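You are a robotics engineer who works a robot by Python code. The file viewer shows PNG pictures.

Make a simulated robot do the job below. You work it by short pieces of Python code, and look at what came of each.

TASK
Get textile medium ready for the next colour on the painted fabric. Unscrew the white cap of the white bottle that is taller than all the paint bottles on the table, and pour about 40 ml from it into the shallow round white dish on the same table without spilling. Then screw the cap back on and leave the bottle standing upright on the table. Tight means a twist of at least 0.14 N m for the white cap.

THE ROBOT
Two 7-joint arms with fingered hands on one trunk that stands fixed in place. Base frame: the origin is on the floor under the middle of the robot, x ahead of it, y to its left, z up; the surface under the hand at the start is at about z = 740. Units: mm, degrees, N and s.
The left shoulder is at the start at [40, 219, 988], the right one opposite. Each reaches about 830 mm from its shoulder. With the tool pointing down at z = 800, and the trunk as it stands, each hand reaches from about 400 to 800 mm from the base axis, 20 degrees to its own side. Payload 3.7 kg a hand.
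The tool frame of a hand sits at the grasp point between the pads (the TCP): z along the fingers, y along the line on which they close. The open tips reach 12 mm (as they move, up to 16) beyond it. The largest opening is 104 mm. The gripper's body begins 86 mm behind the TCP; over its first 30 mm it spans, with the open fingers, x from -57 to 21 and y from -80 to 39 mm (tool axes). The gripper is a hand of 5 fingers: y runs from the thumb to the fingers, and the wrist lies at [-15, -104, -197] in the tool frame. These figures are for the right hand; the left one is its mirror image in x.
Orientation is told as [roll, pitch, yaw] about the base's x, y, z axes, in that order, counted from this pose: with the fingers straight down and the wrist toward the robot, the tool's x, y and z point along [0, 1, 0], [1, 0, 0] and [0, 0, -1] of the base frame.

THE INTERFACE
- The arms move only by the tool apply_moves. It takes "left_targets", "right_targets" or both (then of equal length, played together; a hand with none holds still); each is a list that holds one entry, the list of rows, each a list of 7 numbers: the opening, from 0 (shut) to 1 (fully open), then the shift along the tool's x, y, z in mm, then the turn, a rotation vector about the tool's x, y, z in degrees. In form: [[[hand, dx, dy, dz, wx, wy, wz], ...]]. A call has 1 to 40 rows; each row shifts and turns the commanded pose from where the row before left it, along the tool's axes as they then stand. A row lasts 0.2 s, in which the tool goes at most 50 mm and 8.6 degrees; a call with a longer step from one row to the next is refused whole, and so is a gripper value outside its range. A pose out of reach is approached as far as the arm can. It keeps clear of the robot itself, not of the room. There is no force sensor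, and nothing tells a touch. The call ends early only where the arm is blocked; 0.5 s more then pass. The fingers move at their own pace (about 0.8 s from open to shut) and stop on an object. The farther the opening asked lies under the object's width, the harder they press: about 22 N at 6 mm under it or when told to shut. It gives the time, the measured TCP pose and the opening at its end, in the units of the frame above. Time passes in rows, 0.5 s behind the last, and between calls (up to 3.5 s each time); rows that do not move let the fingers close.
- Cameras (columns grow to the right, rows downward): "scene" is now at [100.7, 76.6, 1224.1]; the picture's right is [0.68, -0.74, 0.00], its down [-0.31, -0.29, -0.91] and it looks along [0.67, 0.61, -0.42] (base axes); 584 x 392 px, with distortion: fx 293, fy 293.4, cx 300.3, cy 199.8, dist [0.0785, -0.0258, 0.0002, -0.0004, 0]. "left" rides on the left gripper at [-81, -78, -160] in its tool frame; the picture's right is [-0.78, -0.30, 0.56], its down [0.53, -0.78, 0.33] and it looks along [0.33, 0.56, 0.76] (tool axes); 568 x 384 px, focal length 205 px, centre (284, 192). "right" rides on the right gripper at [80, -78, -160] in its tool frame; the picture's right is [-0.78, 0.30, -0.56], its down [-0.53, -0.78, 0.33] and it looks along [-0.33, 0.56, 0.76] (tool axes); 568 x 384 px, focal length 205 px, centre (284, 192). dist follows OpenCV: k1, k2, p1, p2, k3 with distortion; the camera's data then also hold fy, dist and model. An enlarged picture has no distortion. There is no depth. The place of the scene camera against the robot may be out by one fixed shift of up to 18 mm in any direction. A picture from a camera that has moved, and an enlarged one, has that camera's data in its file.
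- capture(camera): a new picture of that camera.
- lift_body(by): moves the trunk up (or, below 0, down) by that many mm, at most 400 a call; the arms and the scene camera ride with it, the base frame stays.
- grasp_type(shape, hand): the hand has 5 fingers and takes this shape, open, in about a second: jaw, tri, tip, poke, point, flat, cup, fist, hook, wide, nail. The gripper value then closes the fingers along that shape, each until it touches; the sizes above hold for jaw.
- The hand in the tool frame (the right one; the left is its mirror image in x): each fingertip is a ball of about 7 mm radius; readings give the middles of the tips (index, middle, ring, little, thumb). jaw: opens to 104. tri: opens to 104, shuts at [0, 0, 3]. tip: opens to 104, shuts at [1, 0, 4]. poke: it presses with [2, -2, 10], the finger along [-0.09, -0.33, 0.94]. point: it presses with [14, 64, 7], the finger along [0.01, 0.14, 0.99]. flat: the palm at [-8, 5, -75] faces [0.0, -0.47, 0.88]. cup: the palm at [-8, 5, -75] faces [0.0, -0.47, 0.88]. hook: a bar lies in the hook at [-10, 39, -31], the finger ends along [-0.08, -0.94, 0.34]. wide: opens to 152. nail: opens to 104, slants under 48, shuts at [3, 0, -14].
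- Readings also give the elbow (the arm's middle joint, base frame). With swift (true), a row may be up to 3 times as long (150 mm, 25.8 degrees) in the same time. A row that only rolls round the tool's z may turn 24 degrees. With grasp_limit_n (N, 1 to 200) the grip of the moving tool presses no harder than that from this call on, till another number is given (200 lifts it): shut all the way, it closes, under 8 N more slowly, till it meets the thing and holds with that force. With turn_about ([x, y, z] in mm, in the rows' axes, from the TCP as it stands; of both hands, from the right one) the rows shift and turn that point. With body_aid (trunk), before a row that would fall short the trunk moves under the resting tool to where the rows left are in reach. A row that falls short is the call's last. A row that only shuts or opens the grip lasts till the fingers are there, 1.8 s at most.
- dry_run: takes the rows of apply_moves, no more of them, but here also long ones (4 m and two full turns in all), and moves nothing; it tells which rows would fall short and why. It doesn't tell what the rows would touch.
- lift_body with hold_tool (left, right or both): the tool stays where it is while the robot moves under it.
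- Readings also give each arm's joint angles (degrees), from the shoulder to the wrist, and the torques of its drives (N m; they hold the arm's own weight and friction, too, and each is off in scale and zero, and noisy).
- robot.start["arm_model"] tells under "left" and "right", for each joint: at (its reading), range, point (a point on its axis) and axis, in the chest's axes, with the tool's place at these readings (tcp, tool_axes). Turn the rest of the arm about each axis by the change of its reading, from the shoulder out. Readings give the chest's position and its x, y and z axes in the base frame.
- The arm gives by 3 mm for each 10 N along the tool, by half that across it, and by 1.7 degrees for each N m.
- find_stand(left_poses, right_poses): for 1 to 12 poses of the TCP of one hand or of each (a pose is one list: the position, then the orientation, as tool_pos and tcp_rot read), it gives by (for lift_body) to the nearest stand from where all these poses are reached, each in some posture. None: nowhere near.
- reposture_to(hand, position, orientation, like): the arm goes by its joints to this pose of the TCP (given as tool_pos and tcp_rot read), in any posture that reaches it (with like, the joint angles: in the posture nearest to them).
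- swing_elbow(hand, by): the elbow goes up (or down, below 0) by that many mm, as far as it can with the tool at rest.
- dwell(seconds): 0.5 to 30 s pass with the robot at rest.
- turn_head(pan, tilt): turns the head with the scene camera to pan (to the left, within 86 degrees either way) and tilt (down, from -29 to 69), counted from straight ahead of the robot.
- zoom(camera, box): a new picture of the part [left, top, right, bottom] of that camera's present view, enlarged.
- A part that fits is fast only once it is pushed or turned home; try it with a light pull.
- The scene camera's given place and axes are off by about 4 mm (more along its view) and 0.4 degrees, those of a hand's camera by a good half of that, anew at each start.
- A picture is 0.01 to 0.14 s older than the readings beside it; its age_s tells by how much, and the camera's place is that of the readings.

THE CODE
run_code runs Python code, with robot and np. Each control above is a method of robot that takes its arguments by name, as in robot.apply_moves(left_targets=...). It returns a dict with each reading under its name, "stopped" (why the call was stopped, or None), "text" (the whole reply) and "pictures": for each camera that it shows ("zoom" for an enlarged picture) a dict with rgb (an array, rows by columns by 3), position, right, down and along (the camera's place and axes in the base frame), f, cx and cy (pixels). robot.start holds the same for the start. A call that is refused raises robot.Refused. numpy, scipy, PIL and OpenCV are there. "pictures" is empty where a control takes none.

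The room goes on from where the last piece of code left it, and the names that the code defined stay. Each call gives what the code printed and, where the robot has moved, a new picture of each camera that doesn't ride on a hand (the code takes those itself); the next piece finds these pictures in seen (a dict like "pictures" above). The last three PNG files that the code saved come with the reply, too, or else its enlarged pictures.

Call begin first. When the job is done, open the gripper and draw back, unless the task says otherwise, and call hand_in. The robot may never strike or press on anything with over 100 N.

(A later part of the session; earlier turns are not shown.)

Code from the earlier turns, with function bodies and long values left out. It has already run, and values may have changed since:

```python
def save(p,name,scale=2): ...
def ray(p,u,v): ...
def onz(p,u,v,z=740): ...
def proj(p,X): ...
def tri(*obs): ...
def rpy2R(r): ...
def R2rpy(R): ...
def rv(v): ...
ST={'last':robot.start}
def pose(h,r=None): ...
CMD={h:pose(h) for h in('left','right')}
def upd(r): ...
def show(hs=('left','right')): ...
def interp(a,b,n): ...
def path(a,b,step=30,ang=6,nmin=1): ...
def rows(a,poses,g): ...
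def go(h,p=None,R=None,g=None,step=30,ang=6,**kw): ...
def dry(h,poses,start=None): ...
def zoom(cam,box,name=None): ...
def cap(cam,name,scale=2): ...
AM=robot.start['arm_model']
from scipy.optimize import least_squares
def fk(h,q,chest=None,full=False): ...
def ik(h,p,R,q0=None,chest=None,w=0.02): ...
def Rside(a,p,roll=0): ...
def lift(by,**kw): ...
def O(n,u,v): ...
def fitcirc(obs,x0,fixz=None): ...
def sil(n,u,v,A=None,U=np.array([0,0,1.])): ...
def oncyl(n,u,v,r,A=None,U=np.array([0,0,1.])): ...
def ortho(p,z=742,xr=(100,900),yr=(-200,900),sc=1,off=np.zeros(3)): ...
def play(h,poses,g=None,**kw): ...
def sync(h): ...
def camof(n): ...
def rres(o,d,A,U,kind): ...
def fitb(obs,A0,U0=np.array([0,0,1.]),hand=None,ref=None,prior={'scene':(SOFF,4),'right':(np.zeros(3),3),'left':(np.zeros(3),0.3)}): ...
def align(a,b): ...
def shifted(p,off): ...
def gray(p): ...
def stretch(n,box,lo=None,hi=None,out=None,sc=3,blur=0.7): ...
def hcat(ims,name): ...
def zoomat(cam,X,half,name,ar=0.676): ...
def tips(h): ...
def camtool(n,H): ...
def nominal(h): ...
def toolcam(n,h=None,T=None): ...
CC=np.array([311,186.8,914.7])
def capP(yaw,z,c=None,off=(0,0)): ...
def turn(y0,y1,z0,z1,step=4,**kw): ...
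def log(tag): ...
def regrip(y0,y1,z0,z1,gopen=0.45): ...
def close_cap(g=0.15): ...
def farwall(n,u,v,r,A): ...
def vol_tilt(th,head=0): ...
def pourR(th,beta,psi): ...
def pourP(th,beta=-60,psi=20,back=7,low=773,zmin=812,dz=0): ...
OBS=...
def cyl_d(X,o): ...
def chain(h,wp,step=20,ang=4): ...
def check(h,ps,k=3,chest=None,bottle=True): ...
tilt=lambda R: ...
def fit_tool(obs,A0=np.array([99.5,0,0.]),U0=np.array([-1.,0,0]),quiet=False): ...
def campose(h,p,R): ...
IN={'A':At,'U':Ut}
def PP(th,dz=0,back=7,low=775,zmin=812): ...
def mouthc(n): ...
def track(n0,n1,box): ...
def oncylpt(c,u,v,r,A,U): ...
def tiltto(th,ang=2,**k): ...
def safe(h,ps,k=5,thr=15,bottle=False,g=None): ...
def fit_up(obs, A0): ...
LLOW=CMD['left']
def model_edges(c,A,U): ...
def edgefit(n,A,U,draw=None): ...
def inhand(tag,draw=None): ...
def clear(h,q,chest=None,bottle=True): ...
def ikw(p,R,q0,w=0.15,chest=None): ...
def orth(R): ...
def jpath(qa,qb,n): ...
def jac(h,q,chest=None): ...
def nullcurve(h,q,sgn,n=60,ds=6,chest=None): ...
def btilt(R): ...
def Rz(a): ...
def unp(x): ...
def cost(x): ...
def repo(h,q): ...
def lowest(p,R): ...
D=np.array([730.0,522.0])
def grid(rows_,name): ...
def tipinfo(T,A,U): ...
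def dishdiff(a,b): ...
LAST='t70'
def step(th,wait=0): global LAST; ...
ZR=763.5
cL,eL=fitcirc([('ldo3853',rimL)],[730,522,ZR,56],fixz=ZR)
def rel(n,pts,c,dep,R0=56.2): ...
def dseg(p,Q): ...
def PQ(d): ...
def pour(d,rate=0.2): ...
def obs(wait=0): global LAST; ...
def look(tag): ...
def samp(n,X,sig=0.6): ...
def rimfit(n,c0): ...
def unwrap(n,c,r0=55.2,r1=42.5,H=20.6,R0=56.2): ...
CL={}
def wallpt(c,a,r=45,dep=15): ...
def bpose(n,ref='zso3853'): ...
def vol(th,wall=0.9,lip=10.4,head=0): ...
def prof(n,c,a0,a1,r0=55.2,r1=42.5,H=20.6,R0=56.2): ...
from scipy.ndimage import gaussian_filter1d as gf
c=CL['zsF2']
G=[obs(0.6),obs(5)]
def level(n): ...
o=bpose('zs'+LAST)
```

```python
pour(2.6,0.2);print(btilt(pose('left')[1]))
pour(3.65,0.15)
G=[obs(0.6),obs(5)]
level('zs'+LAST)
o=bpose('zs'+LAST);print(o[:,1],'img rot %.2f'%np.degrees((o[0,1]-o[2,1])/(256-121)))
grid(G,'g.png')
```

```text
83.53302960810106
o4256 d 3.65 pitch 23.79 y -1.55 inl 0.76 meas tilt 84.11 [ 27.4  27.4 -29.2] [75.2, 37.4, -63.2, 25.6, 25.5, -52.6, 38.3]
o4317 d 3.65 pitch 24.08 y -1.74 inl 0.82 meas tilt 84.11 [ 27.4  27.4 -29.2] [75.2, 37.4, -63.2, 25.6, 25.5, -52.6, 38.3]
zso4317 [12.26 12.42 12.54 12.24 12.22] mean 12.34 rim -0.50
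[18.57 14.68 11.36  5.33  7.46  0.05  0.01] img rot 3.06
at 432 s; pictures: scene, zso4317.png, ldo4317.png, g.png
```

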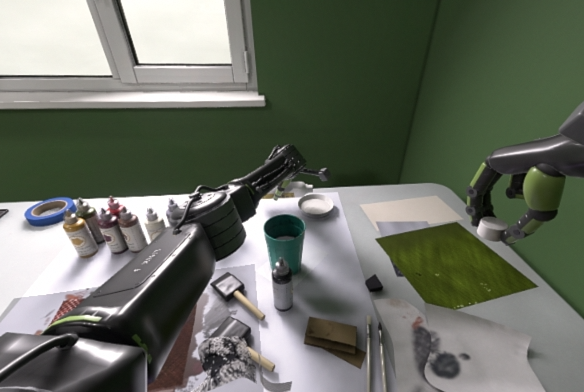

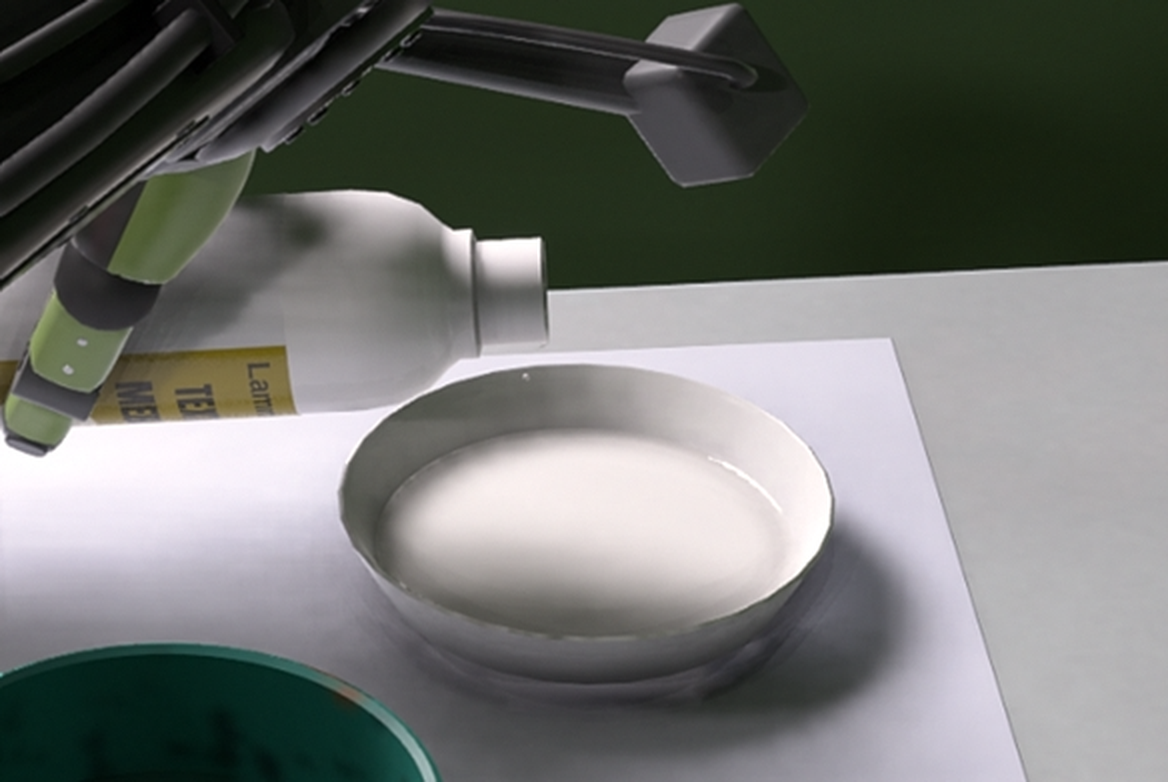

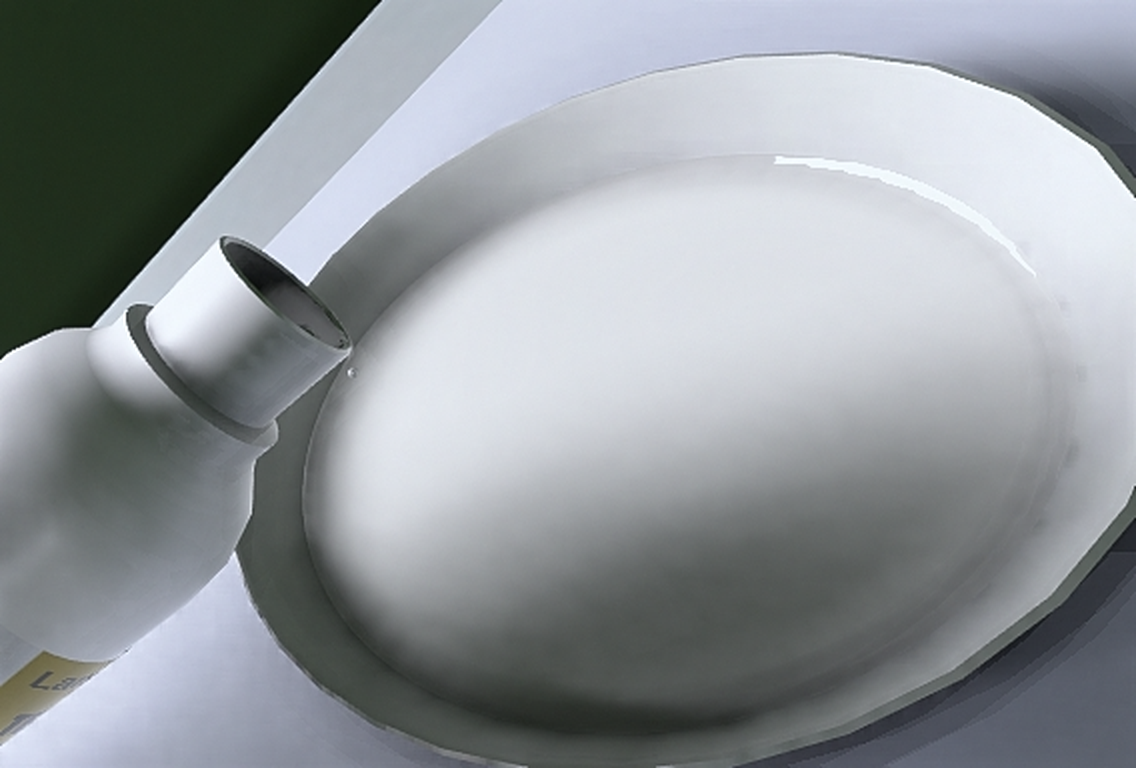

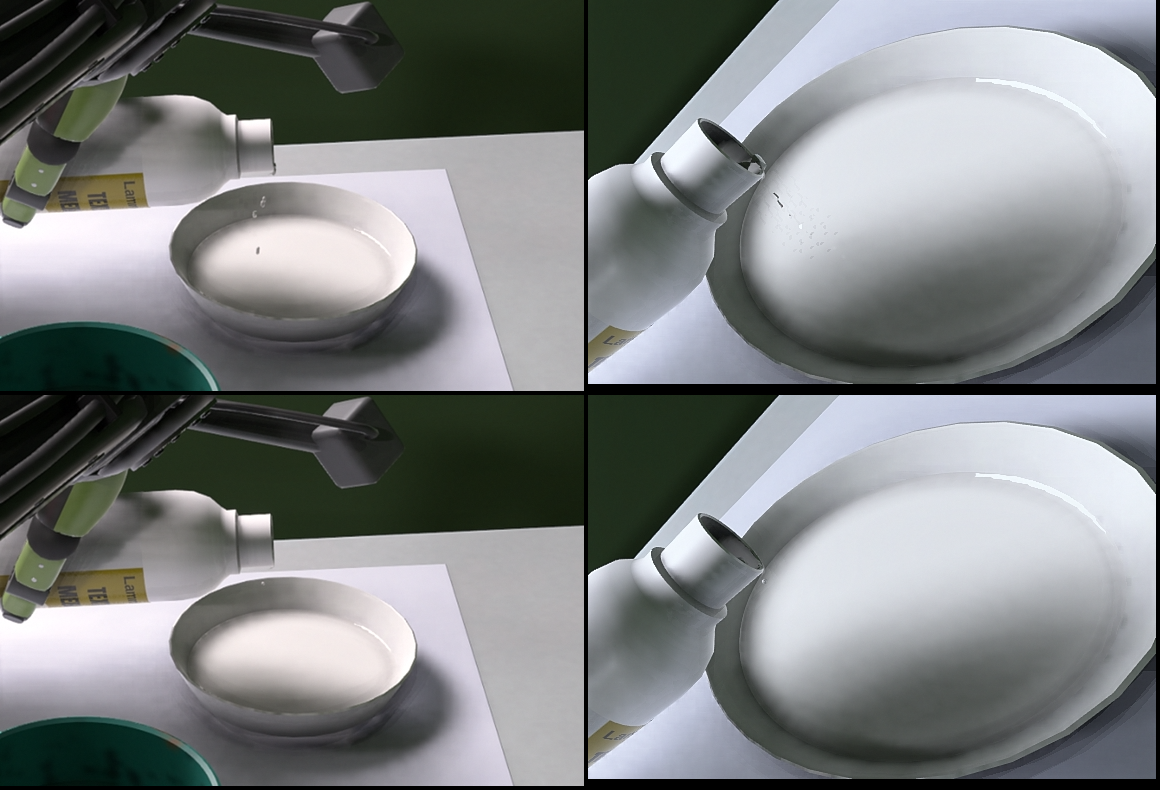

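```python
np.set_printoptions(precision=1)
pour(-4,0.6);upd(robot.dwell(seconds=1))
safe('left',chain('left',[PP(70,3),PP(60,14)],8,1.5),k=20)
inhand('b60');zoomat('left',np.r_[D,750],150,'ldb60')
safe('left',chain('left',[PP(35,72),PP(0,150),PP(0,210)],14,2.5),k=12)
inhand('b0');show(['left'])
zoomat('scene',np.r_[D-[11,-3.5],750],45,'zsdone');cap('left','l_c')
```

```text
[663.4 607.6 843.6] [255.3, 444.5, 1003.5] (83, 'palm', 'pink')
t 438.3 inl 0.83 chg 1.42 ang y -1.03 pitch 25.41 h 61.1 TILT 58.6 (58.5) mouth [722.5 534.8 899.2] w 35.6
[685.4 578.9 924. ] [245.8, 460.2, 1013.3] (117, 'palm', 'pink')
[716.3 537.9 987.2] [247.5, 452.9, 1002.9] (125, 'wrist', 'pink')
[ 716.3  537.9 1047.2] [256.9, 449.8, 1034.4] (149, 'elbow', 'black')
t 445.7 inl 0.87 chg 0.89 ang y -1.22 pitch 24.54 h 61.3 TILT 0.9 (1.2) mouth [ 720.8  536.2 1156. ] w 35.5
t 445.7 stopped None chest [2.9, 2.9, 1057.8]
left [ 717.3  538.9 1047.5] [-64.3, 1.1, 50.1] w 35.5 err [1.  1.  0.3] [ 0.1  0.3 -0.1] 
   q [79.0, 48.5, -32.4, 37.4, 74.8, -48.0, 43.6] elbow [256.9, 449.8, 1034.4] 
   tau [18.14, 2.41, 4.57, 5.11, 0.46, 1.21, -0.13]
at 446 s; pictures: scene, ldb60.png, zsdone.png, l_c.png
```

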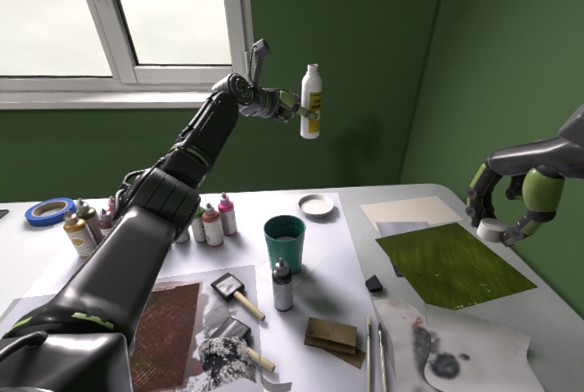

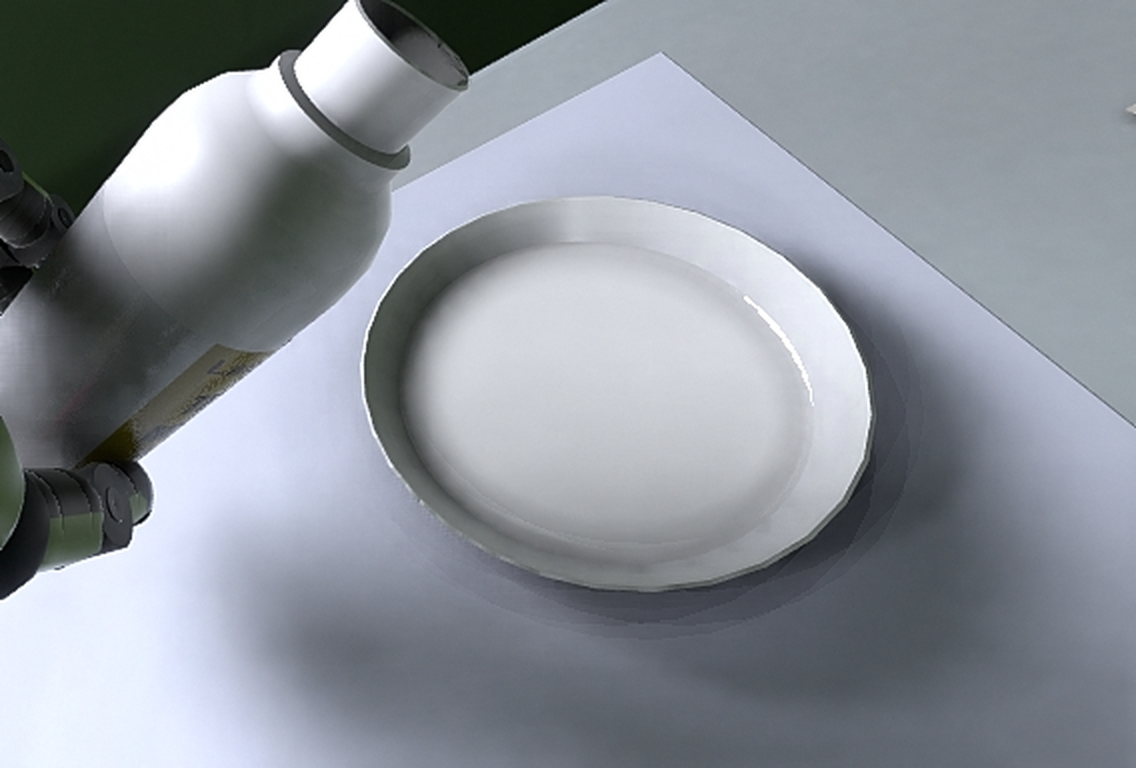

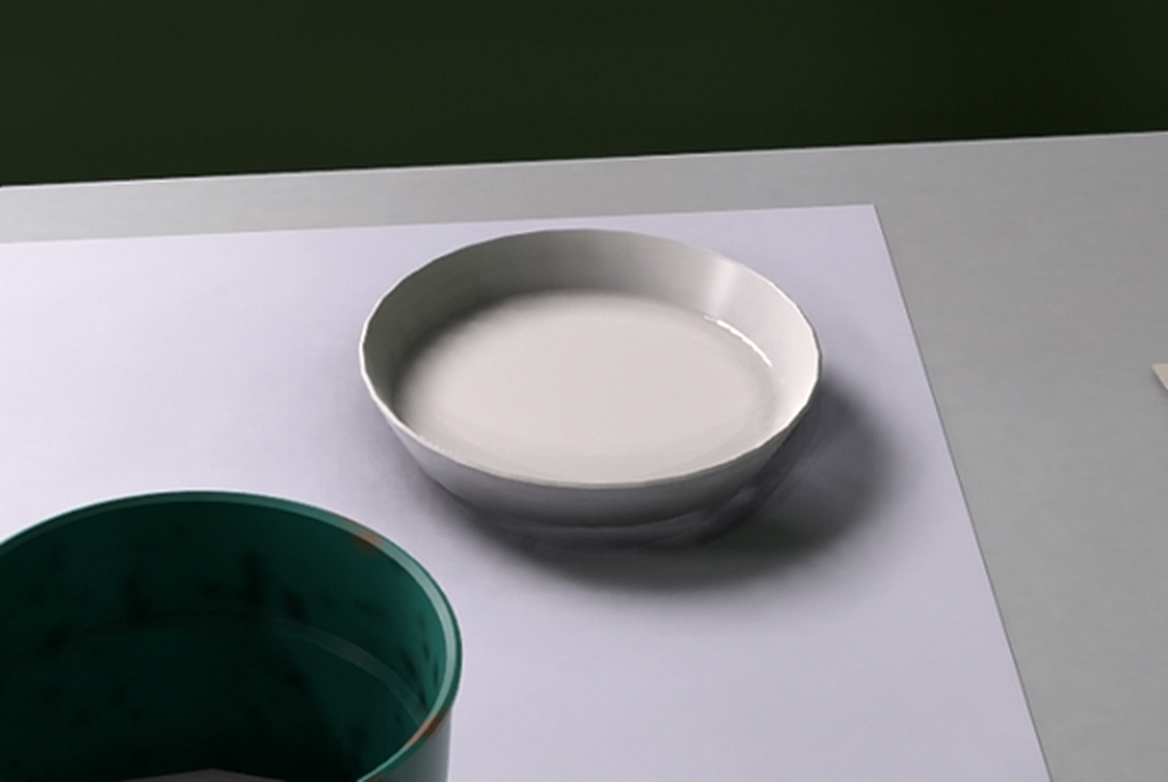

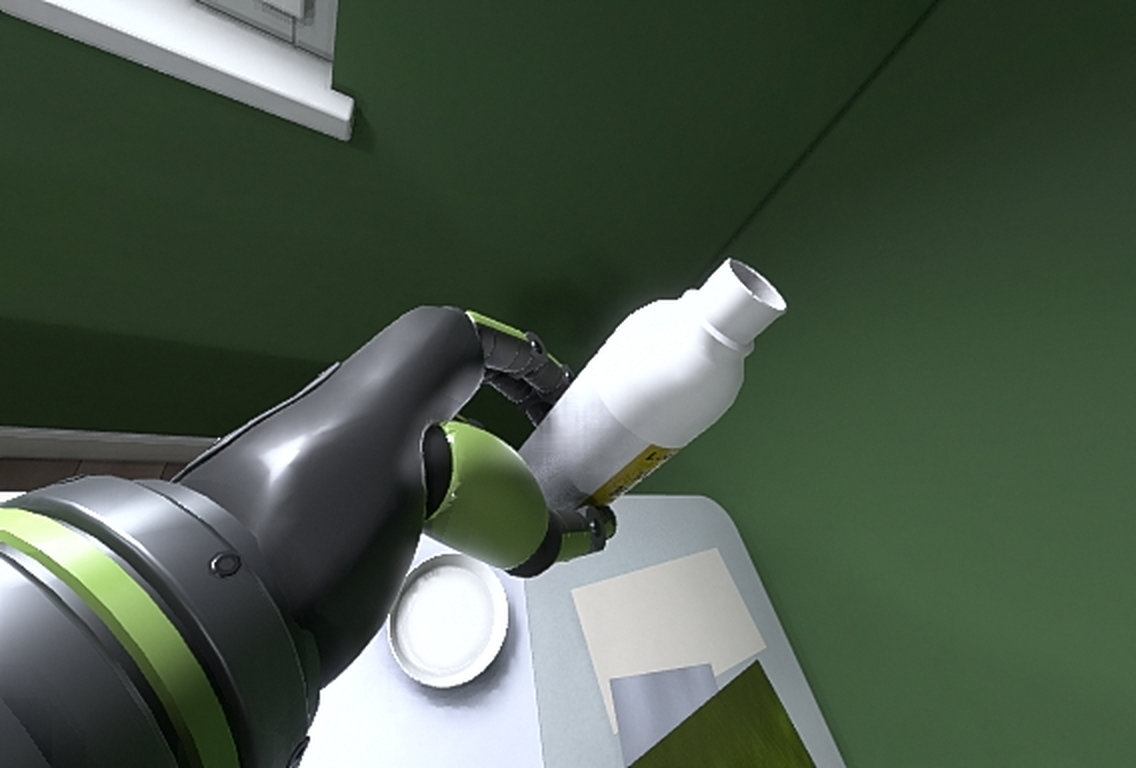

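```python
print(LLOW,R2rpy(LLOW[1]),CC)
lift(1214-ST['last']['chest position'][2]);show()
```

```text
(array([301.6, 167.7, 804.4]), array([[-0.2,  0.8,  0.6],
       [ 0.3,  0.6, -0.7],
       [-0.9,  0. , -0.4]])) [-68.   0.  40.] [311.  186.8 914.7]
t 448.2 stopped None chest [3.9, 2.4, 1211.7]
left [ 717.4  539.  1202.9] [-64.3, 1.1, 50.1] w 35.6 err [0. 0. 0.] [0. 0. 0.] 
   q [79.2, 48.7, -32.5, 37.7, 74.8, -48.2, 43.9] elbow [256.8, 451.2, 1188.0] 
   tau [18.53, 2.97, 4.54, 5.22, 0.36, 1.19, -0.01]
right [ 500.6   73.5 1195.9] [-0.1, 0.1, 55.4] w 22.0 err [0. 0. 0.] [0. 0. 0.] 
   q [101.0, 13.3, -70.5, 81.8, 87.9, -77.3, 15.5] elbow [343.4, -273.6, 1279.1] 
   tau [14.38, -0.29, 7.65, -0.8, -0.09, 0.63, -0.11]
at 448 s; pictures: scene
```

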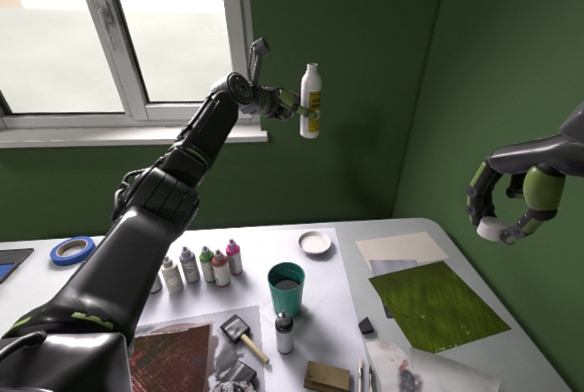

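```python
def UPP(xy,zbase,az):
    R=Rside(az,0)@align(IN['U'],np.array([-1.,0,0]));return np.r_[xy,zbase]-R@IN['A'],R
F2=np.array([302.,167.])
pL,RL=UPP(F2,741.5,-50);print(pL,R2rpy(RL))
qL,e1,e2=ik('left',pL,RL,[-42,29,-16,117,86,16,5]);print(qL,e1,e2,fk('left',qL,None,True)[2][3])
q=qL
for zb in(760,790,820,850,880):
    q,e1,e2=ik('left',*UPP(F2,zb,-50),q);print(zb,q,round(e1,1),fk('left',q,None,True)[2][3],clear('left',q))
def planq(h,qa,qb,N,pen,x0=None):
    def unp(x): return np.vstack([qa,x.reshape(N-1,7),qb])
    rg=np.array(AM[h]['range'])
    def cost(x):
        Q=unp(x);r=list((np.diff(Q,axis=0)*0.15).ravel())
        for i in range(N):
            for t in(0.5,1.0):
                q=Q[i]+(Q[i+1]-Q[i])*t;r+=pen(q,(i+t)/N)+list(np.maximum(0,rg[:,0]+8-q))+list(np.maximum(0,q-rg[:,1]+8))
        return np.array(r)
    if x0 is None:x0=np.array([qa+(qb-qa)*i/N for i in range(1,N)]).ravel()
    Q=unp(least_squares(cost,x0,max_nfev=50).x)
    for i in range(N):
        for t in(0.33,0.67,1.0):
            q=Q[i]+(Q[i+1]-Q[i])*t;p,R,pts,ax=fk(h,q,None,True);print(i,q,p,round(btilt(R)),pts[3],clear(h,q))
    return Q
qa=np.array(ST['last']['left_joint angles']);qb,_,_=ik('left',*UPP(F2,800,-50),qL)
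def pen(q,s):
    p,R,pts,ax=fk('left',q,None,True);u=R@IN['U']
    return [u[0]*80,u[1]*80,max(0,p[1]-600)*.3,max(0,70-clear('left',q)[0])*.5,max(0,280-p[0])*.2,max(0,855-p[2])*.5]
QW=planq('left',qa,qb,5,pen)
```

```text
[300.2 168.4 804.2] [-65.5   1.2  40.3]
[-42.3  31.7 -18.3 119.4 101.2  20.   -8.4] 0.007017824002826452 0.006409498632529525 [-126.8  380.9  997.6]
760 [-42.9  34.8 -19.2 123.5 107.8  22.9 -13.7] 0.0 [-123.1  395.  1005.9] (109, 'fing', 'black')
790 [-43.7  39.5 -20.1 129.9 115.8  27.9 -19.7] 0.0 [-115.4  416.2 1019.3] (109, 'fing', 'black')
820 [-44.4  43.8 -20.2 136.1 122.   32.6 -24.1] 0.0 [-107.1  434.2 1032.3] (109, 'fing', 'black')
850 [-45.1  47.6 -19.6 142.  127.2  37.  -27.6] 0.2 [ -98.7  449.1 1044.3] (112, 'fing', 'black')
880 [-50.4  37.3  -9.5 142.  129.4  23.7 -33.5] 12.2 [-140.4  409.3 1035.3] (112, 'fing', 'black')
0 [ 70.5  47.5 -31.5  43.3  78.7 -43.6  40.9] [ 728.1  493.9 1153.4] 3 [ 258.5  446.5 1153.1] (248, 'elbow', 'black')
0 [ 61.5  46.3 -30.5  49.1  82.8 -38.8  37.8] [ 729.2  448.5 1098.6] 3 [ 250.7  442.  1118.3] (220, 'elbow', 'black')
0 [ 52.8  45.1 -29.5  54.7  86.7 -34.1  34.7] [ 720.   405.2 1045.6] 3 [ 237.6  437.5 1085.5] (181, 'fore', 'cup')
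1 [ 44.1  44.5 -29.4  60.9  89.7 -29.2  30.6] [699.5 363.8 990.9] 4 [ 218.   434.7 1055.7] (123, 'wrist', 'cup')
1 [ 35.1  43.7 -29.3  67.2  92.8 -24.2  26.4] [668.9 322.1 938.5] 4 [ 193.   431.8 1028.2] (67, 'palm', 'cup')
1 [ 26.4  43.  -29.2  73.3  95.8 -19.3  22.3] [631.  283.6 893.3] 3 [ 164.6  428.9 1005.5] (19, 'palm', 'cup')
2 [ 18.6  43.1 -28.4  80.   98.5 -14.   17.8] [595.5 255.4 872. ] 5 [135.7 429.1 991.3] (-10, 'wrist', 'black')
2 [ 10.7  43.1 -27.7  86.8 101.2  -8.6  13.1] [556.  229.3 855.5] 6 [104.4 429.3 980.9] (-36, 'wrist', 'black')
2 [  2.9  43.1 -26.9  93.5 103.9  -3.3   8.5] [516.1 207.3 845. ] 6 [ 72.8 429.6 975.1] (-23, 'flange', 'black')
3 [ -4.8  43.1 -25.9 100.2 106.4   2.3   3.7] [477.7 190.9 842.1] 7 [ 41.  429.8 973.5] (14, 'flange', 'black')
3 [-12.7  43.1 -24.8 107.2 109.    8.1  -1.2] [438.8 178.2 843.6] 8 [  8.3 430.  976.3] (38, 'palm', 'black')
3 [-20.4  43.1 -23.7 113.9 111.5  13.6  -6. ] [402.2 169.7 848.6] 7 [-22.7 430.3 983.3] (66, 'fing', 'black')
4 [-28.1  42.6 -22.7 119.9 113.6  19.1 -10.9] [367.  165.8 851. ] 6 [-53.3 428.4 992.8] (74, 'fing', 'black')
4 [-36.   42.1 -21.7 126.  115.7  24.6 -15.8] [332.3 165.5 855.9] 3 [ -83.3  426.5 1006.8] (90, 'fing', 'black')
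4 [-43.7  41.5 -20.7 132.  117.7  30.1 -20.7] [300.2 168.4 862.7] 0 [-110.6  424.7 1024.3] (109, 'fing', 'black')
at 448 s; pictures: none, as the robot has not moved
```

```python
def clears(h,q,chest=None,bottle=True):
    p,R,pts,ax=fk(h,q,chest,True);S=[(pts[3]*(1-t)+pts[5]*t,52) for t in(0.4,0.7,1)]
    S+=[(pts[6],48),(p+R@[20,-25,-105],42),(p+R@[25,35,-45],35)]
    if bottle:S+=[(p+R@(IN['A']+IN['U']*15),28)]
    return np.array([min(cyl_d(X,o)-r for o in OBS[:4]) for X,r in S])
def pen(q,s):
    p,R,pts,ax=fk('left',q,None,True);u=R@IN['U']
    return [u[0]*100,u[1]*100,max(0,p[1]-600)*.3,max(0,280-p[0])*.2,max(0,860-p[2])*.5]+list(np.maximum(0,75-clears('left',q))*.4)
q=qa;x0=[]
for xy,zb,az in[((640,420),1080,-38),((540,300),1000,-40),((440,190),930,-45),((360,160),860,-50)]:
    for p,R in path((fk('left',q)),UPP(xy,zb,az),25,4): q,e1,e2=ik('left',p,R,q)
    print(q,round(e1,1));x0.append(q)
QW=planq('left',qa,qb,5,pen,np.array(x0).ravel())
```

```text
[ 45.2  66.4 -29.6  92.9  50.  -41.4  99.6] 0.0
[ 15.3  68.4 -20.5 124.5  17.2 -48.  133.2] 0.0
[ -2.5  55.8 -26.7 140.9 -11.1 -56.9 138.1] 0.0
[-24.4  51.8 -28.8 139.8 -37.5 -45.  146.7] 0.0
0 [ 71.5  53.2 -31.9  44.8  82.2 -46.4  42.3] [ 699.   535.2 1178.3] 0 [ 237.3  467.2 1164.1] (272, 'elbow', 'black')
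0 [ 63.5  57.8 -31.3  52.   89.9 -44.5  40.7] [ 677.1  527.2 1153.4] 0 [ 210.4  482.5 1147.1] (256, 'bottle', 'cup')
0 [ 55.7  62.3 -30.8  59.1  97.3 -42.7  39.1] [ 653.3  513.6 1131. ] 0 [ 182.7  495.6 1137.3] (222, 'bottle', 'cup')
1 [ 48.6  65.6 -29.8  66.1 103.8 -40.   36.1] [ 633.7  489.  1115.1] 0 [ 160.   504.5 1131.9] (194, 'bottle', 'cup')
1 [ 41.3  69.1 -28.8  73.4 110.6 -37.2  33. ] [ 610.9  459.7 1098.5] 0 [ 137.3  512.5 1131.2] (165, 'bottle', 'cup')
1 [ 34.2  72.4 -27.9  80.4 117.1 -34.4  30. ] [ 586.1  428.1 1082. ] 0 [ 116.9  519.3 1134.9] (140, 'bottle', 'cup')
2 [ 27.1  74.6 -26.6  87.5 122.3 -30.4  25.1] [ 563.7  390.9 1064.4] 0 [ 101.8  523.1 1137. ] (119, 'bottle', 'cup')
2 [ 19.8  76.8 -25.2  94.8 127.7 -26.2  20.2] [ 536.6  351.9 1046.5] 0 [  87.9  526.5 1141.7] (103, 'bottle', 'cup')
2 [ 12.7  78.9 -23.9 101.8 132.9 -22.2  15.3] [ 506.6  314.1 1030. ] 0 [  76.5  529.4 1148.4] (96, 'bottle', 'cup')
3 [  3.8  78.6 -22.2 108.9 135.9 -16.2   7.7] [473.1 272.7 999.1] 0 [  66.7  529.1 1142.8] (85, 'bottle', 'black')
3 [ -5.3  78.2 -20.5 116.2 139.1 -10.   -0.2] [433.6 233.7 973.9] 0 [  55.5  528.8 1138.7] (76, 'fing', 'black')
3 [-14.2  77.9 -18.8 123.2 142.1  -4.   -7.9] [392.1 199.9 956.3] 0 [  44.   528.5 1136.4] (73, 'fing', 'black')
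4 [-23.9  65.9 -19.4 126.1 134.1   7.2 -12.1] [365.  176.6 911.1] 2 [   5.5  506.4 1080.2] (67, 'fing', 'black')
4 [-33.9  53.5 -20.  129.1 125.8  18.8 -16.4] [333.7 164.4 880.7] 2 [ -49.6  470.6 1040.6] (86, 'fing', 'black')
4 [-43.7  41.5 -20.7 132.  117.7  30.1 -20.7] [300.2 168.4 862.7] 0 [-110.6  424.7 1024.3] (109, 'fing', 'black')
at 448 s; pictures: none, as the robot has not moved
```

```python
for i in range(1,6):
    r=repo('left',QW[i])
    if np.abs(np.array(r['left_joint angles'])-QW[i]).max()>14: print('deviation');break
inhand('f1');show()
upd(robot.turn_head(pan=20,tilt=58));cap('scene','s_f');cap('left','l_f')
```

```text
want [ 55.7  62.3 -30.8  59.1  97.3 -42.7  39.1] 
 got [ 53.5  61.1 -26.8  59.8  94.2 -43.4  39.8] t 449.7 None [3.5, 3.5, 1215.9] err [1.7 0.6 0.8] tilt 0.28550494403190096
want [ 34.2  72.4 -27.9  80.4 117.1 -34.4  30. ] 
 got [ 33.3  71.6 -25.4  80.5 114.8 -35.9  31.5] t 451.1 None [4.4, 2.2, 1214.8] err [-0.5 -0.1  0.5] tilt 0.5994457074413676
want [ 12.7  78.9 -23.9 101.8 132.9 -22.2  15.3] 
 got [ 13.4  78.6 -24.1 102.  131.  -22.5  17.1] t 452.4 None [4.0, 1.9, 1214.9] err [-0.7  0.2  0.1] tilt 0.5396483567016752
want [-14.2  77.9 -18.8 123.2 142.1  -4.   -7.9] 
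 got [-14.2  77.6 -18.1 123.7 134.   -4.1   0.3] t 453.9 None [2.6, 1.1, 1214.1] err [-0.8  0.3  2.2] tilt 0.44649106463288496
want [-43.7  41.5 -20.7 132.  117.7  30.1 -20.7] 
 got [-42.7  43.1 -22.2 132.4 118.3  31.7 -20.4] t 455.9 None [0.7, 1.4, 1214.5] err [-0.8  0.3  1.7] tilt 0.1914158314274171
t 455.9 inl 0.99 chg 0.62 ang y -1.73 pitch 24.90 h 62.0 TILT 0.7 (0.4) mouth [300.  166.4 975.3] w 35.8
t 455.9 stopped None chest [0.7, 1.4, 1214.5]
left [298.7 167.6 867.4] [-65.4, 1.4, 40.1] w 35.8 err [-0.8  0.3  1.7] [-0.1  0.3 -0.2] 
   q [-42.7, 43.1, -22.2, 132.4, 118.3, 31.7, -20.4] elbow [-109.0, 430.7, 1030.3] 
   tau [-0.08, 4.31, 2.48, 6.48, -0.72, -0.09, 0.01]
right [ 500.2   71.8 1196.6] [-0.1, 0.0, 55.5] w 22.9 err [-0.4 -1.7  0.7] [ 0.1 -0.1  0.1] 
   q [100.6, 13.1, -70.8, 81.4, 87.7, -77.0, 15.2] elbow [345.6, -274.0, 1280.3] 
   tau [13.78, -0.2, 7.42, -0.5, -0.16, 0.72, -0.09]
at 457 s; pictures: scene, s_f.png, l_f.png
```

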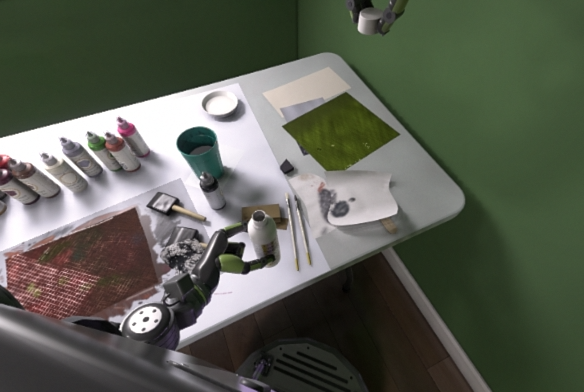

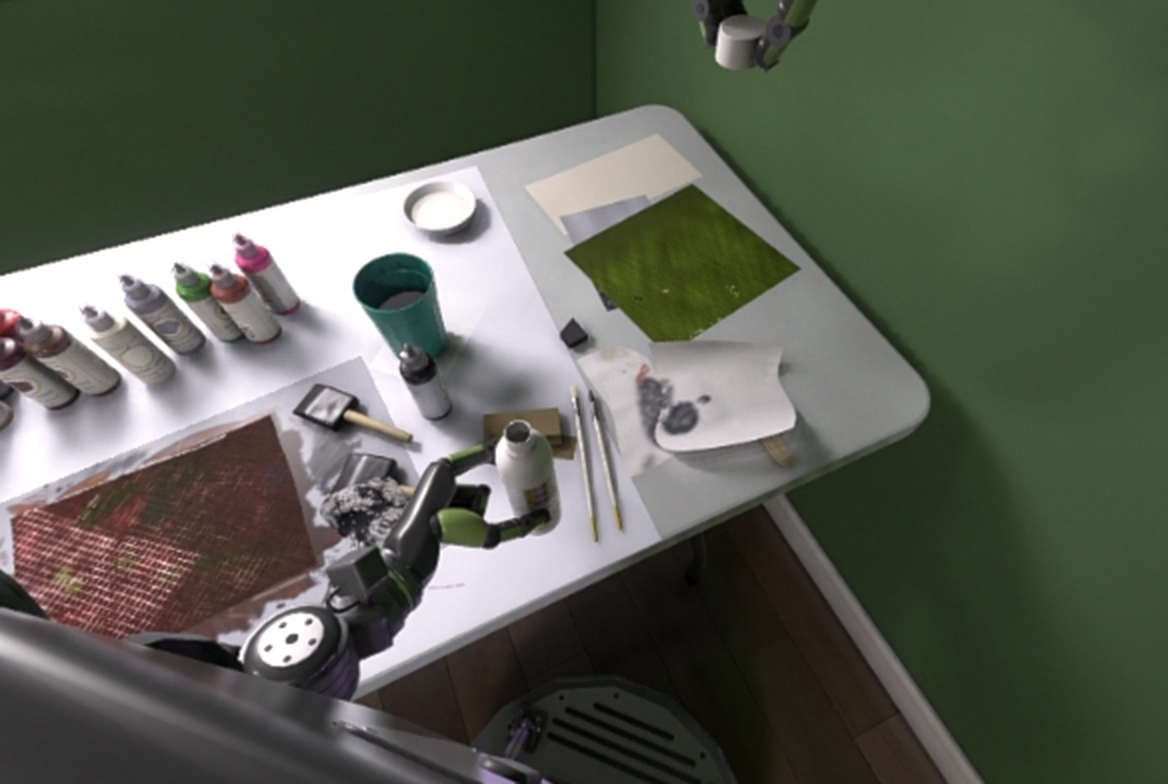

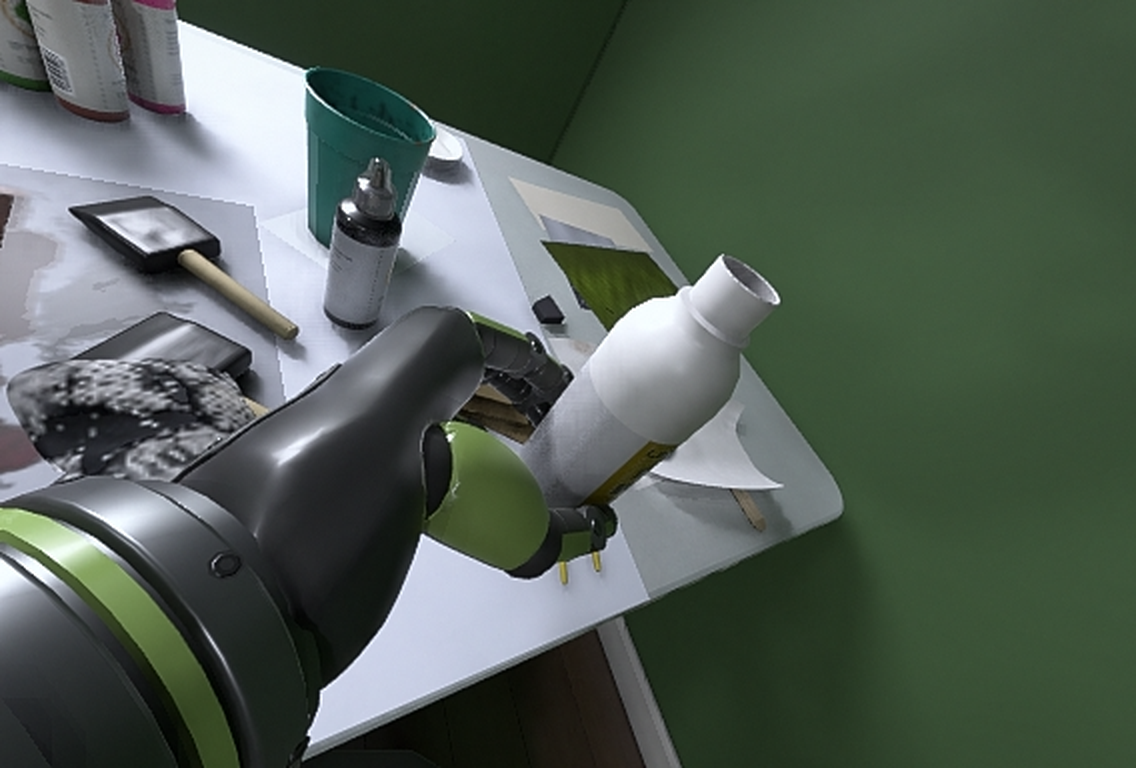

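```python
play('left',path(CMD['left'],UPP(F2,752,-50),10,2))
inhand('f2');show(['left'])
for zb in(748,746,744,742.5,741,739.5):
    play('left',path(CMD['left'],UPP(F2,zb,-50),2,1));r=ST['last']
    print(zb,pose('left')[0],pose('left')[0]-CMD['left'][0],r['left_joint torques'],r['left_grip_width'])
inhand('f3')
zoomat('scene',np.r_[F2-[11,-3.5],790],55,'zs_f3')
```

```text
t 459.6 inl 0.92 chg 0.58 ang y -1.14 pitch 24.86 h 62.1 TILT 0.5 (0.8) mouth [303.5 169.  923.9] w 36.0
t 459.6 stopped None chest [0.7, 1.2, 1214.5]
left [300.4 168.9 816.1] [-65.3, 1.9, 40.6] w 36.0 err [0.5 0.7 0.7] [-0.3  0.   0.2] 
   q [-40.6, 36.9, -22.4, 121.8, 107.5, 25.6, -11.2] elbow [-113.9, 404.8, 1006.8] 
   tau [-1.38, 2.83, 2.95, 6.36, -0.73, 0.11, 0.03]
748 [299.9 169.  811.8] [0.1 0.9 0.3] [-1.01, 2.97, 2.74, 6.37, -0.77, 0.18, 0.0] 36.0
746 [301.3 168.  809.6] [ 1.5 -0.1  0.1] [-0.58, 2.83, 2.2, 6.73, -0.7, 0.15, -0.03] 36.0
744 [298.6 168.4 807.4] [-1.2  0.3 -0.1] [-0.95, 2.92, 2.48, 6.23, -0.78, 0.15, 0.03] 36.0
742.5 [298.9 168.1 807.5] [-0.9 -0.   1.5] [-0.08, 2.98, 2.43, 6.52, -0.76, 0.13, 0.04] 36.0
741 [299.5 168.5 805.3] [-0.3  0.4  0.8] [-1.01, 3.13, 2.62, 6.59, -0.65, 0.26, -0.09] 36.0
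739.5 [299.7 168.1 804.9] [-0.1 -0.   1.9] [-1.63, 2.99, 2.14, 5.51, -0.61, 0.22, -0.06] 35.9
code95:43: RuntimeWarning: invalid value encountered in arccos
  Rm=pose('left')[1];th=np.degrees(np.arccos((CMD['left'][1]@U)[2]));m=pose('left')[0]+Rm@(A+171.3*U)
t 463.1 inl 0.94 chg 0.21 ang y -1.14 pitch 24.66 h 61.7 TILT nan (0.4) mouth [302.5 166.6 913.1] w 35.9
at 463 s; pictures: scene, zs_f3.png
```

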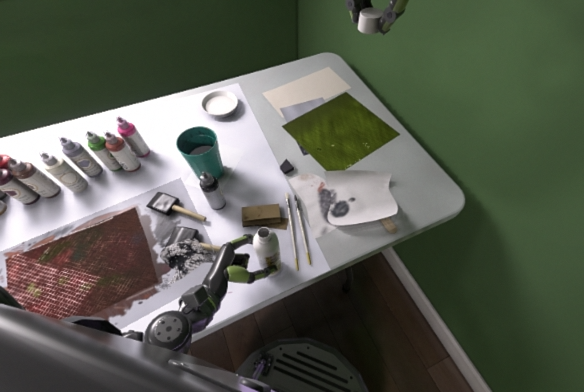

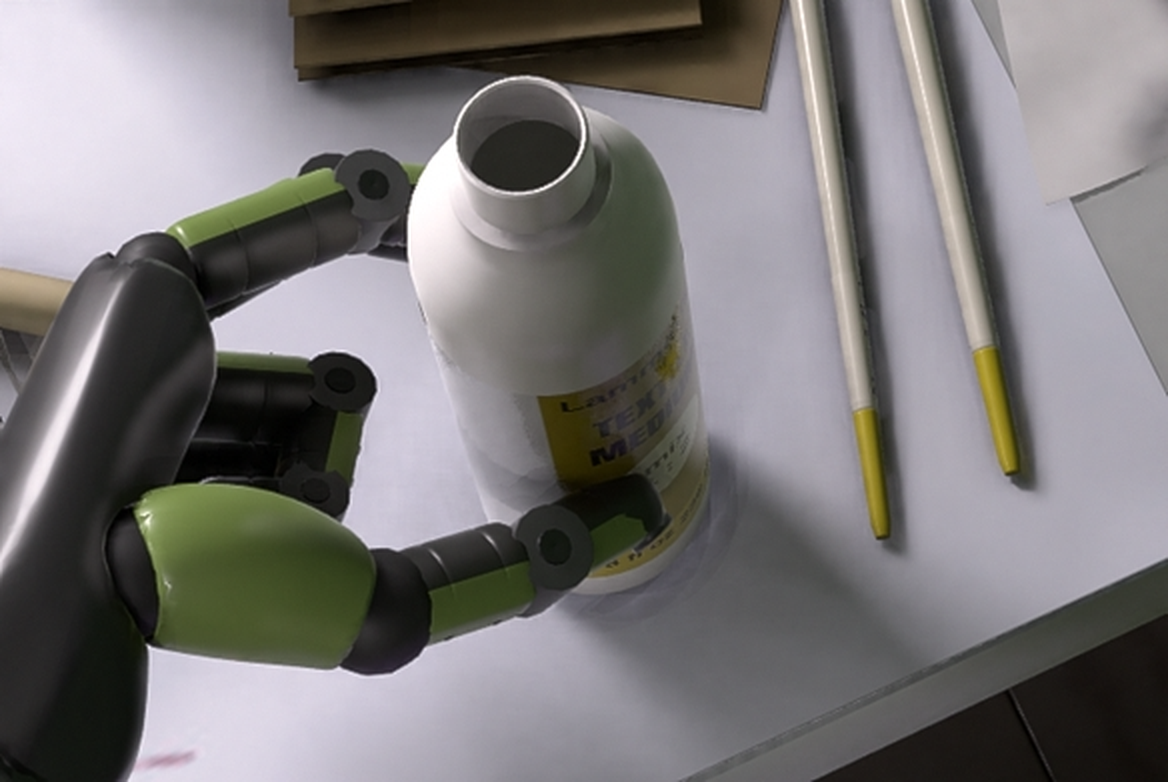

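```python
CC=np.array([302.5,167.3,913.])
ps=chain('right',[capP(70,1080,c=[400,130]),capP(90,975)],25,5)
print(len(ps),dry('right',ps)[:600])
ps2=ps+[capP(y,960-(y-90)/80*45) for y in range(98,171,8)]+[capP(y,912) for y in range(162,9,-8)]
print(len(ps2));print(dry('right',ps2[:40])[:900])
q=None
for p,R in ps2[::3]+[ps2[-1]]:
    q,e1,e2=ik('right',p,R,q);pts=fk('right',q,None,True)[2];print(p,R2rpy(R)[2].round(),q,round(e1,1),pts[3],pts[5])
print(fk('left',ST['last']['left_joint angles'],None,True)[2])
```

```text
13 every row is in reach
right fingertips at the last pose, as now bent (base frame): [[293.0, 186.0, 971.0], [311.0, 184.0, 971.0], [327.0, 162.0, 1040.0], [339.0, 160.0, 1045.0], [303.0, 150.0, 973.0]]
43
every row is in reach
right fingertips at the last pose, as now bent (base frame): [[314.0, 184.0, 908.0], [322.0, 168.0, 908.0], [313.0, 143.0, 977.0], [318.0, 132.0, 982.0], [290.0, 156.0, 910.0]]
[ 486.2   81.6 1179.3] 57.0 [ 98.9  12.6 -71.6  84.1  86.7 -75.5  16. ] 0.0 [ 349.  -270.9 1269.7] [ 442.7  -14.2 1376.8]
[ 443.1  105.8 1129.7] 64.0 [ 94.   12.4 -74.1  93.4  83.4 -71.4  18.8] 0.0 [ 352.9 -269.4 1242.3] [ 410.3    5.7 1327.1]
[ 400.  130. 1080.] 70.0 [ 89.2  10.6 -77.6 100.   78.8 -67.3  20.6] 0.0 [ 355.5 -259.1 1214.8] [ 378.4   26.7 1277.3]
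[ 351.2  148.7 1027.5] 80.0 [ 83.7   8.5 -81.9 104.6  75.4 -62.9  17.1] 0.0 [ 355.2 -247.2 1183.1] [ 347.9   43.2 1224.8]
[302.5 167.3 975. ] 90.0 [ 78.3   5.1 -87.3 106.3  71.8 -58.5  12.3] 0.0 [ 351.4 -227.9 1151.3] [ 317.5   62.9 1172.3]
[302.5 167.3 946.5] 114.0 [ 72.2   2.6 -84.6  95.   88.2 -62.2 -26.4] 0.0 [ 343.2 -214.1 1119.5] [ 358.7   78.  1143.8]
[302.5 167.3 933. ] 138.0 [ 69.8  -3.8 -82.3  81.9  99.3 -74.6 -57.5] 0.0 [ 336.9 -179.2 1108.6] [ 390.1  108.6 1130.3]
[302.5 167.3 919.5] 162.0 [ 69.8 -12.2 -83.1  67.6 104.2 -88.4 -83.6] 0.0 [ 328.  -133.4 1111.6] [ 406.4  149.3 1116.8]
[302.5 167.3 912. ] 154.0 [ 68.4  -9.3 -83.1  71.6 102.3 -83.3 -76.3] 0.0 [ 329.1 -149.  1103.2] [ 402.9  135.  1109.3]
[302.5 167.3 912. ] 130.0 [ 66.2  -1.5 -82.4  84.9  93.  -70.3 -49.9] 0.0 [ 330.8 -191.5 1089.6] [ 381.1   97.  1109.3]
[302.5 167.3 912. ] 106.0 [ 62.8   3.5 -81.6  96.9  74.6 -63.6 -18.5] 0.0 [ 324.2 -219.3 1072.3] [ 345.7   71.1 1109.3]
[302.5 167.3 912. ] 82.0 [ 56.9   4.4 -79.7 106.   51.2 -68.7  13. ] 0.0 [ 308.1 -224.3 1044.1] [ 302.8   61.8 1109.3]
[302.5 167.3 912. ] 58.0 [ 51.2   1.2 -79.4 110.9  31.1 -81.6  38.9] 0.0 [ 289.7 -206.7 1018.5] [ 259.9   70.8 1109.3]
[302.5 167.3 912. ] 34.0 [ 46.7  -5.  -80.6 110.5  16.2 -97.4  59.4] 0.0 [ 270.9 -172.6 1001.6] [ 224.3   96.4 1109.3]
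[302.5 167.3 912. ] 10.0 [  42.7  -12.7  -81.2  105.     5.4 -112.4   75.9] 0.0 [ 249.4 -130.9  992.9] [ 202.2  134.4 1109.3]
[302.5 167.3 912. ] 10.0 [  42.7  -12.7  -81.2  105.     5.4 -112.4   75.9] 0.0 [ 249.4 -130.9  992.9] [ 202.2  134.4 1109.3]
[array([  40.1,  149.9, 1215.3]), array([  40.1,  218.4, 1215.4]), array([ -10. ,  273.4, 1155.9]), array([-115.5,  395.6, 1002.2]), array([-48.9, 350.9, 949.8]), array([100.4, 240.7, 877.5]), array([151. , 231.6, 858.1])]
at 463 s; pictures: scene
```

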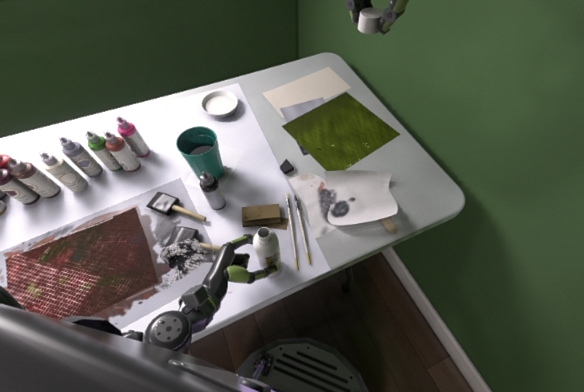

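```python
play('right',ps)
play('right',[capP(90+70*i/14,975-25*i/14) for i in range(1,15)])
show(['right']);print(ST['last']['right_fingertips'])
cap('left','l_g');zoom('left',[320,60,450,180],'lc1');zoomat('right',np.r_[CC[:2],935],50,'rc1')
```

```text
t 470.5 stopped None chest [0.7, 2.3, 1215.5]
right [302.5 166.2 950.3] [0.0, 0.3, 159.7] w 22.6 err [ 0.  -1.1  0.3] [-0.1 -0.3 -0.3] 
   q [76.6, -10.0, -86.2, 71.8, 111.6, -84.5, -80.0] elbow [341.6, -143.3, 1143.5] 
   tau [11.66, -2.31, 7.0, 1.77, 0.69, 0.18, -0.09]
[[9.0, 20.7, 4.8], [-9.0, 16.9, 2.8], [-25.1, -4.1, -64.7], [-37.3, -6.2, -69.5], [0.0, -15.5, 1.9]]
at 471 s; pictures: scene, l_g.png, lc1.png, rc1.png
```

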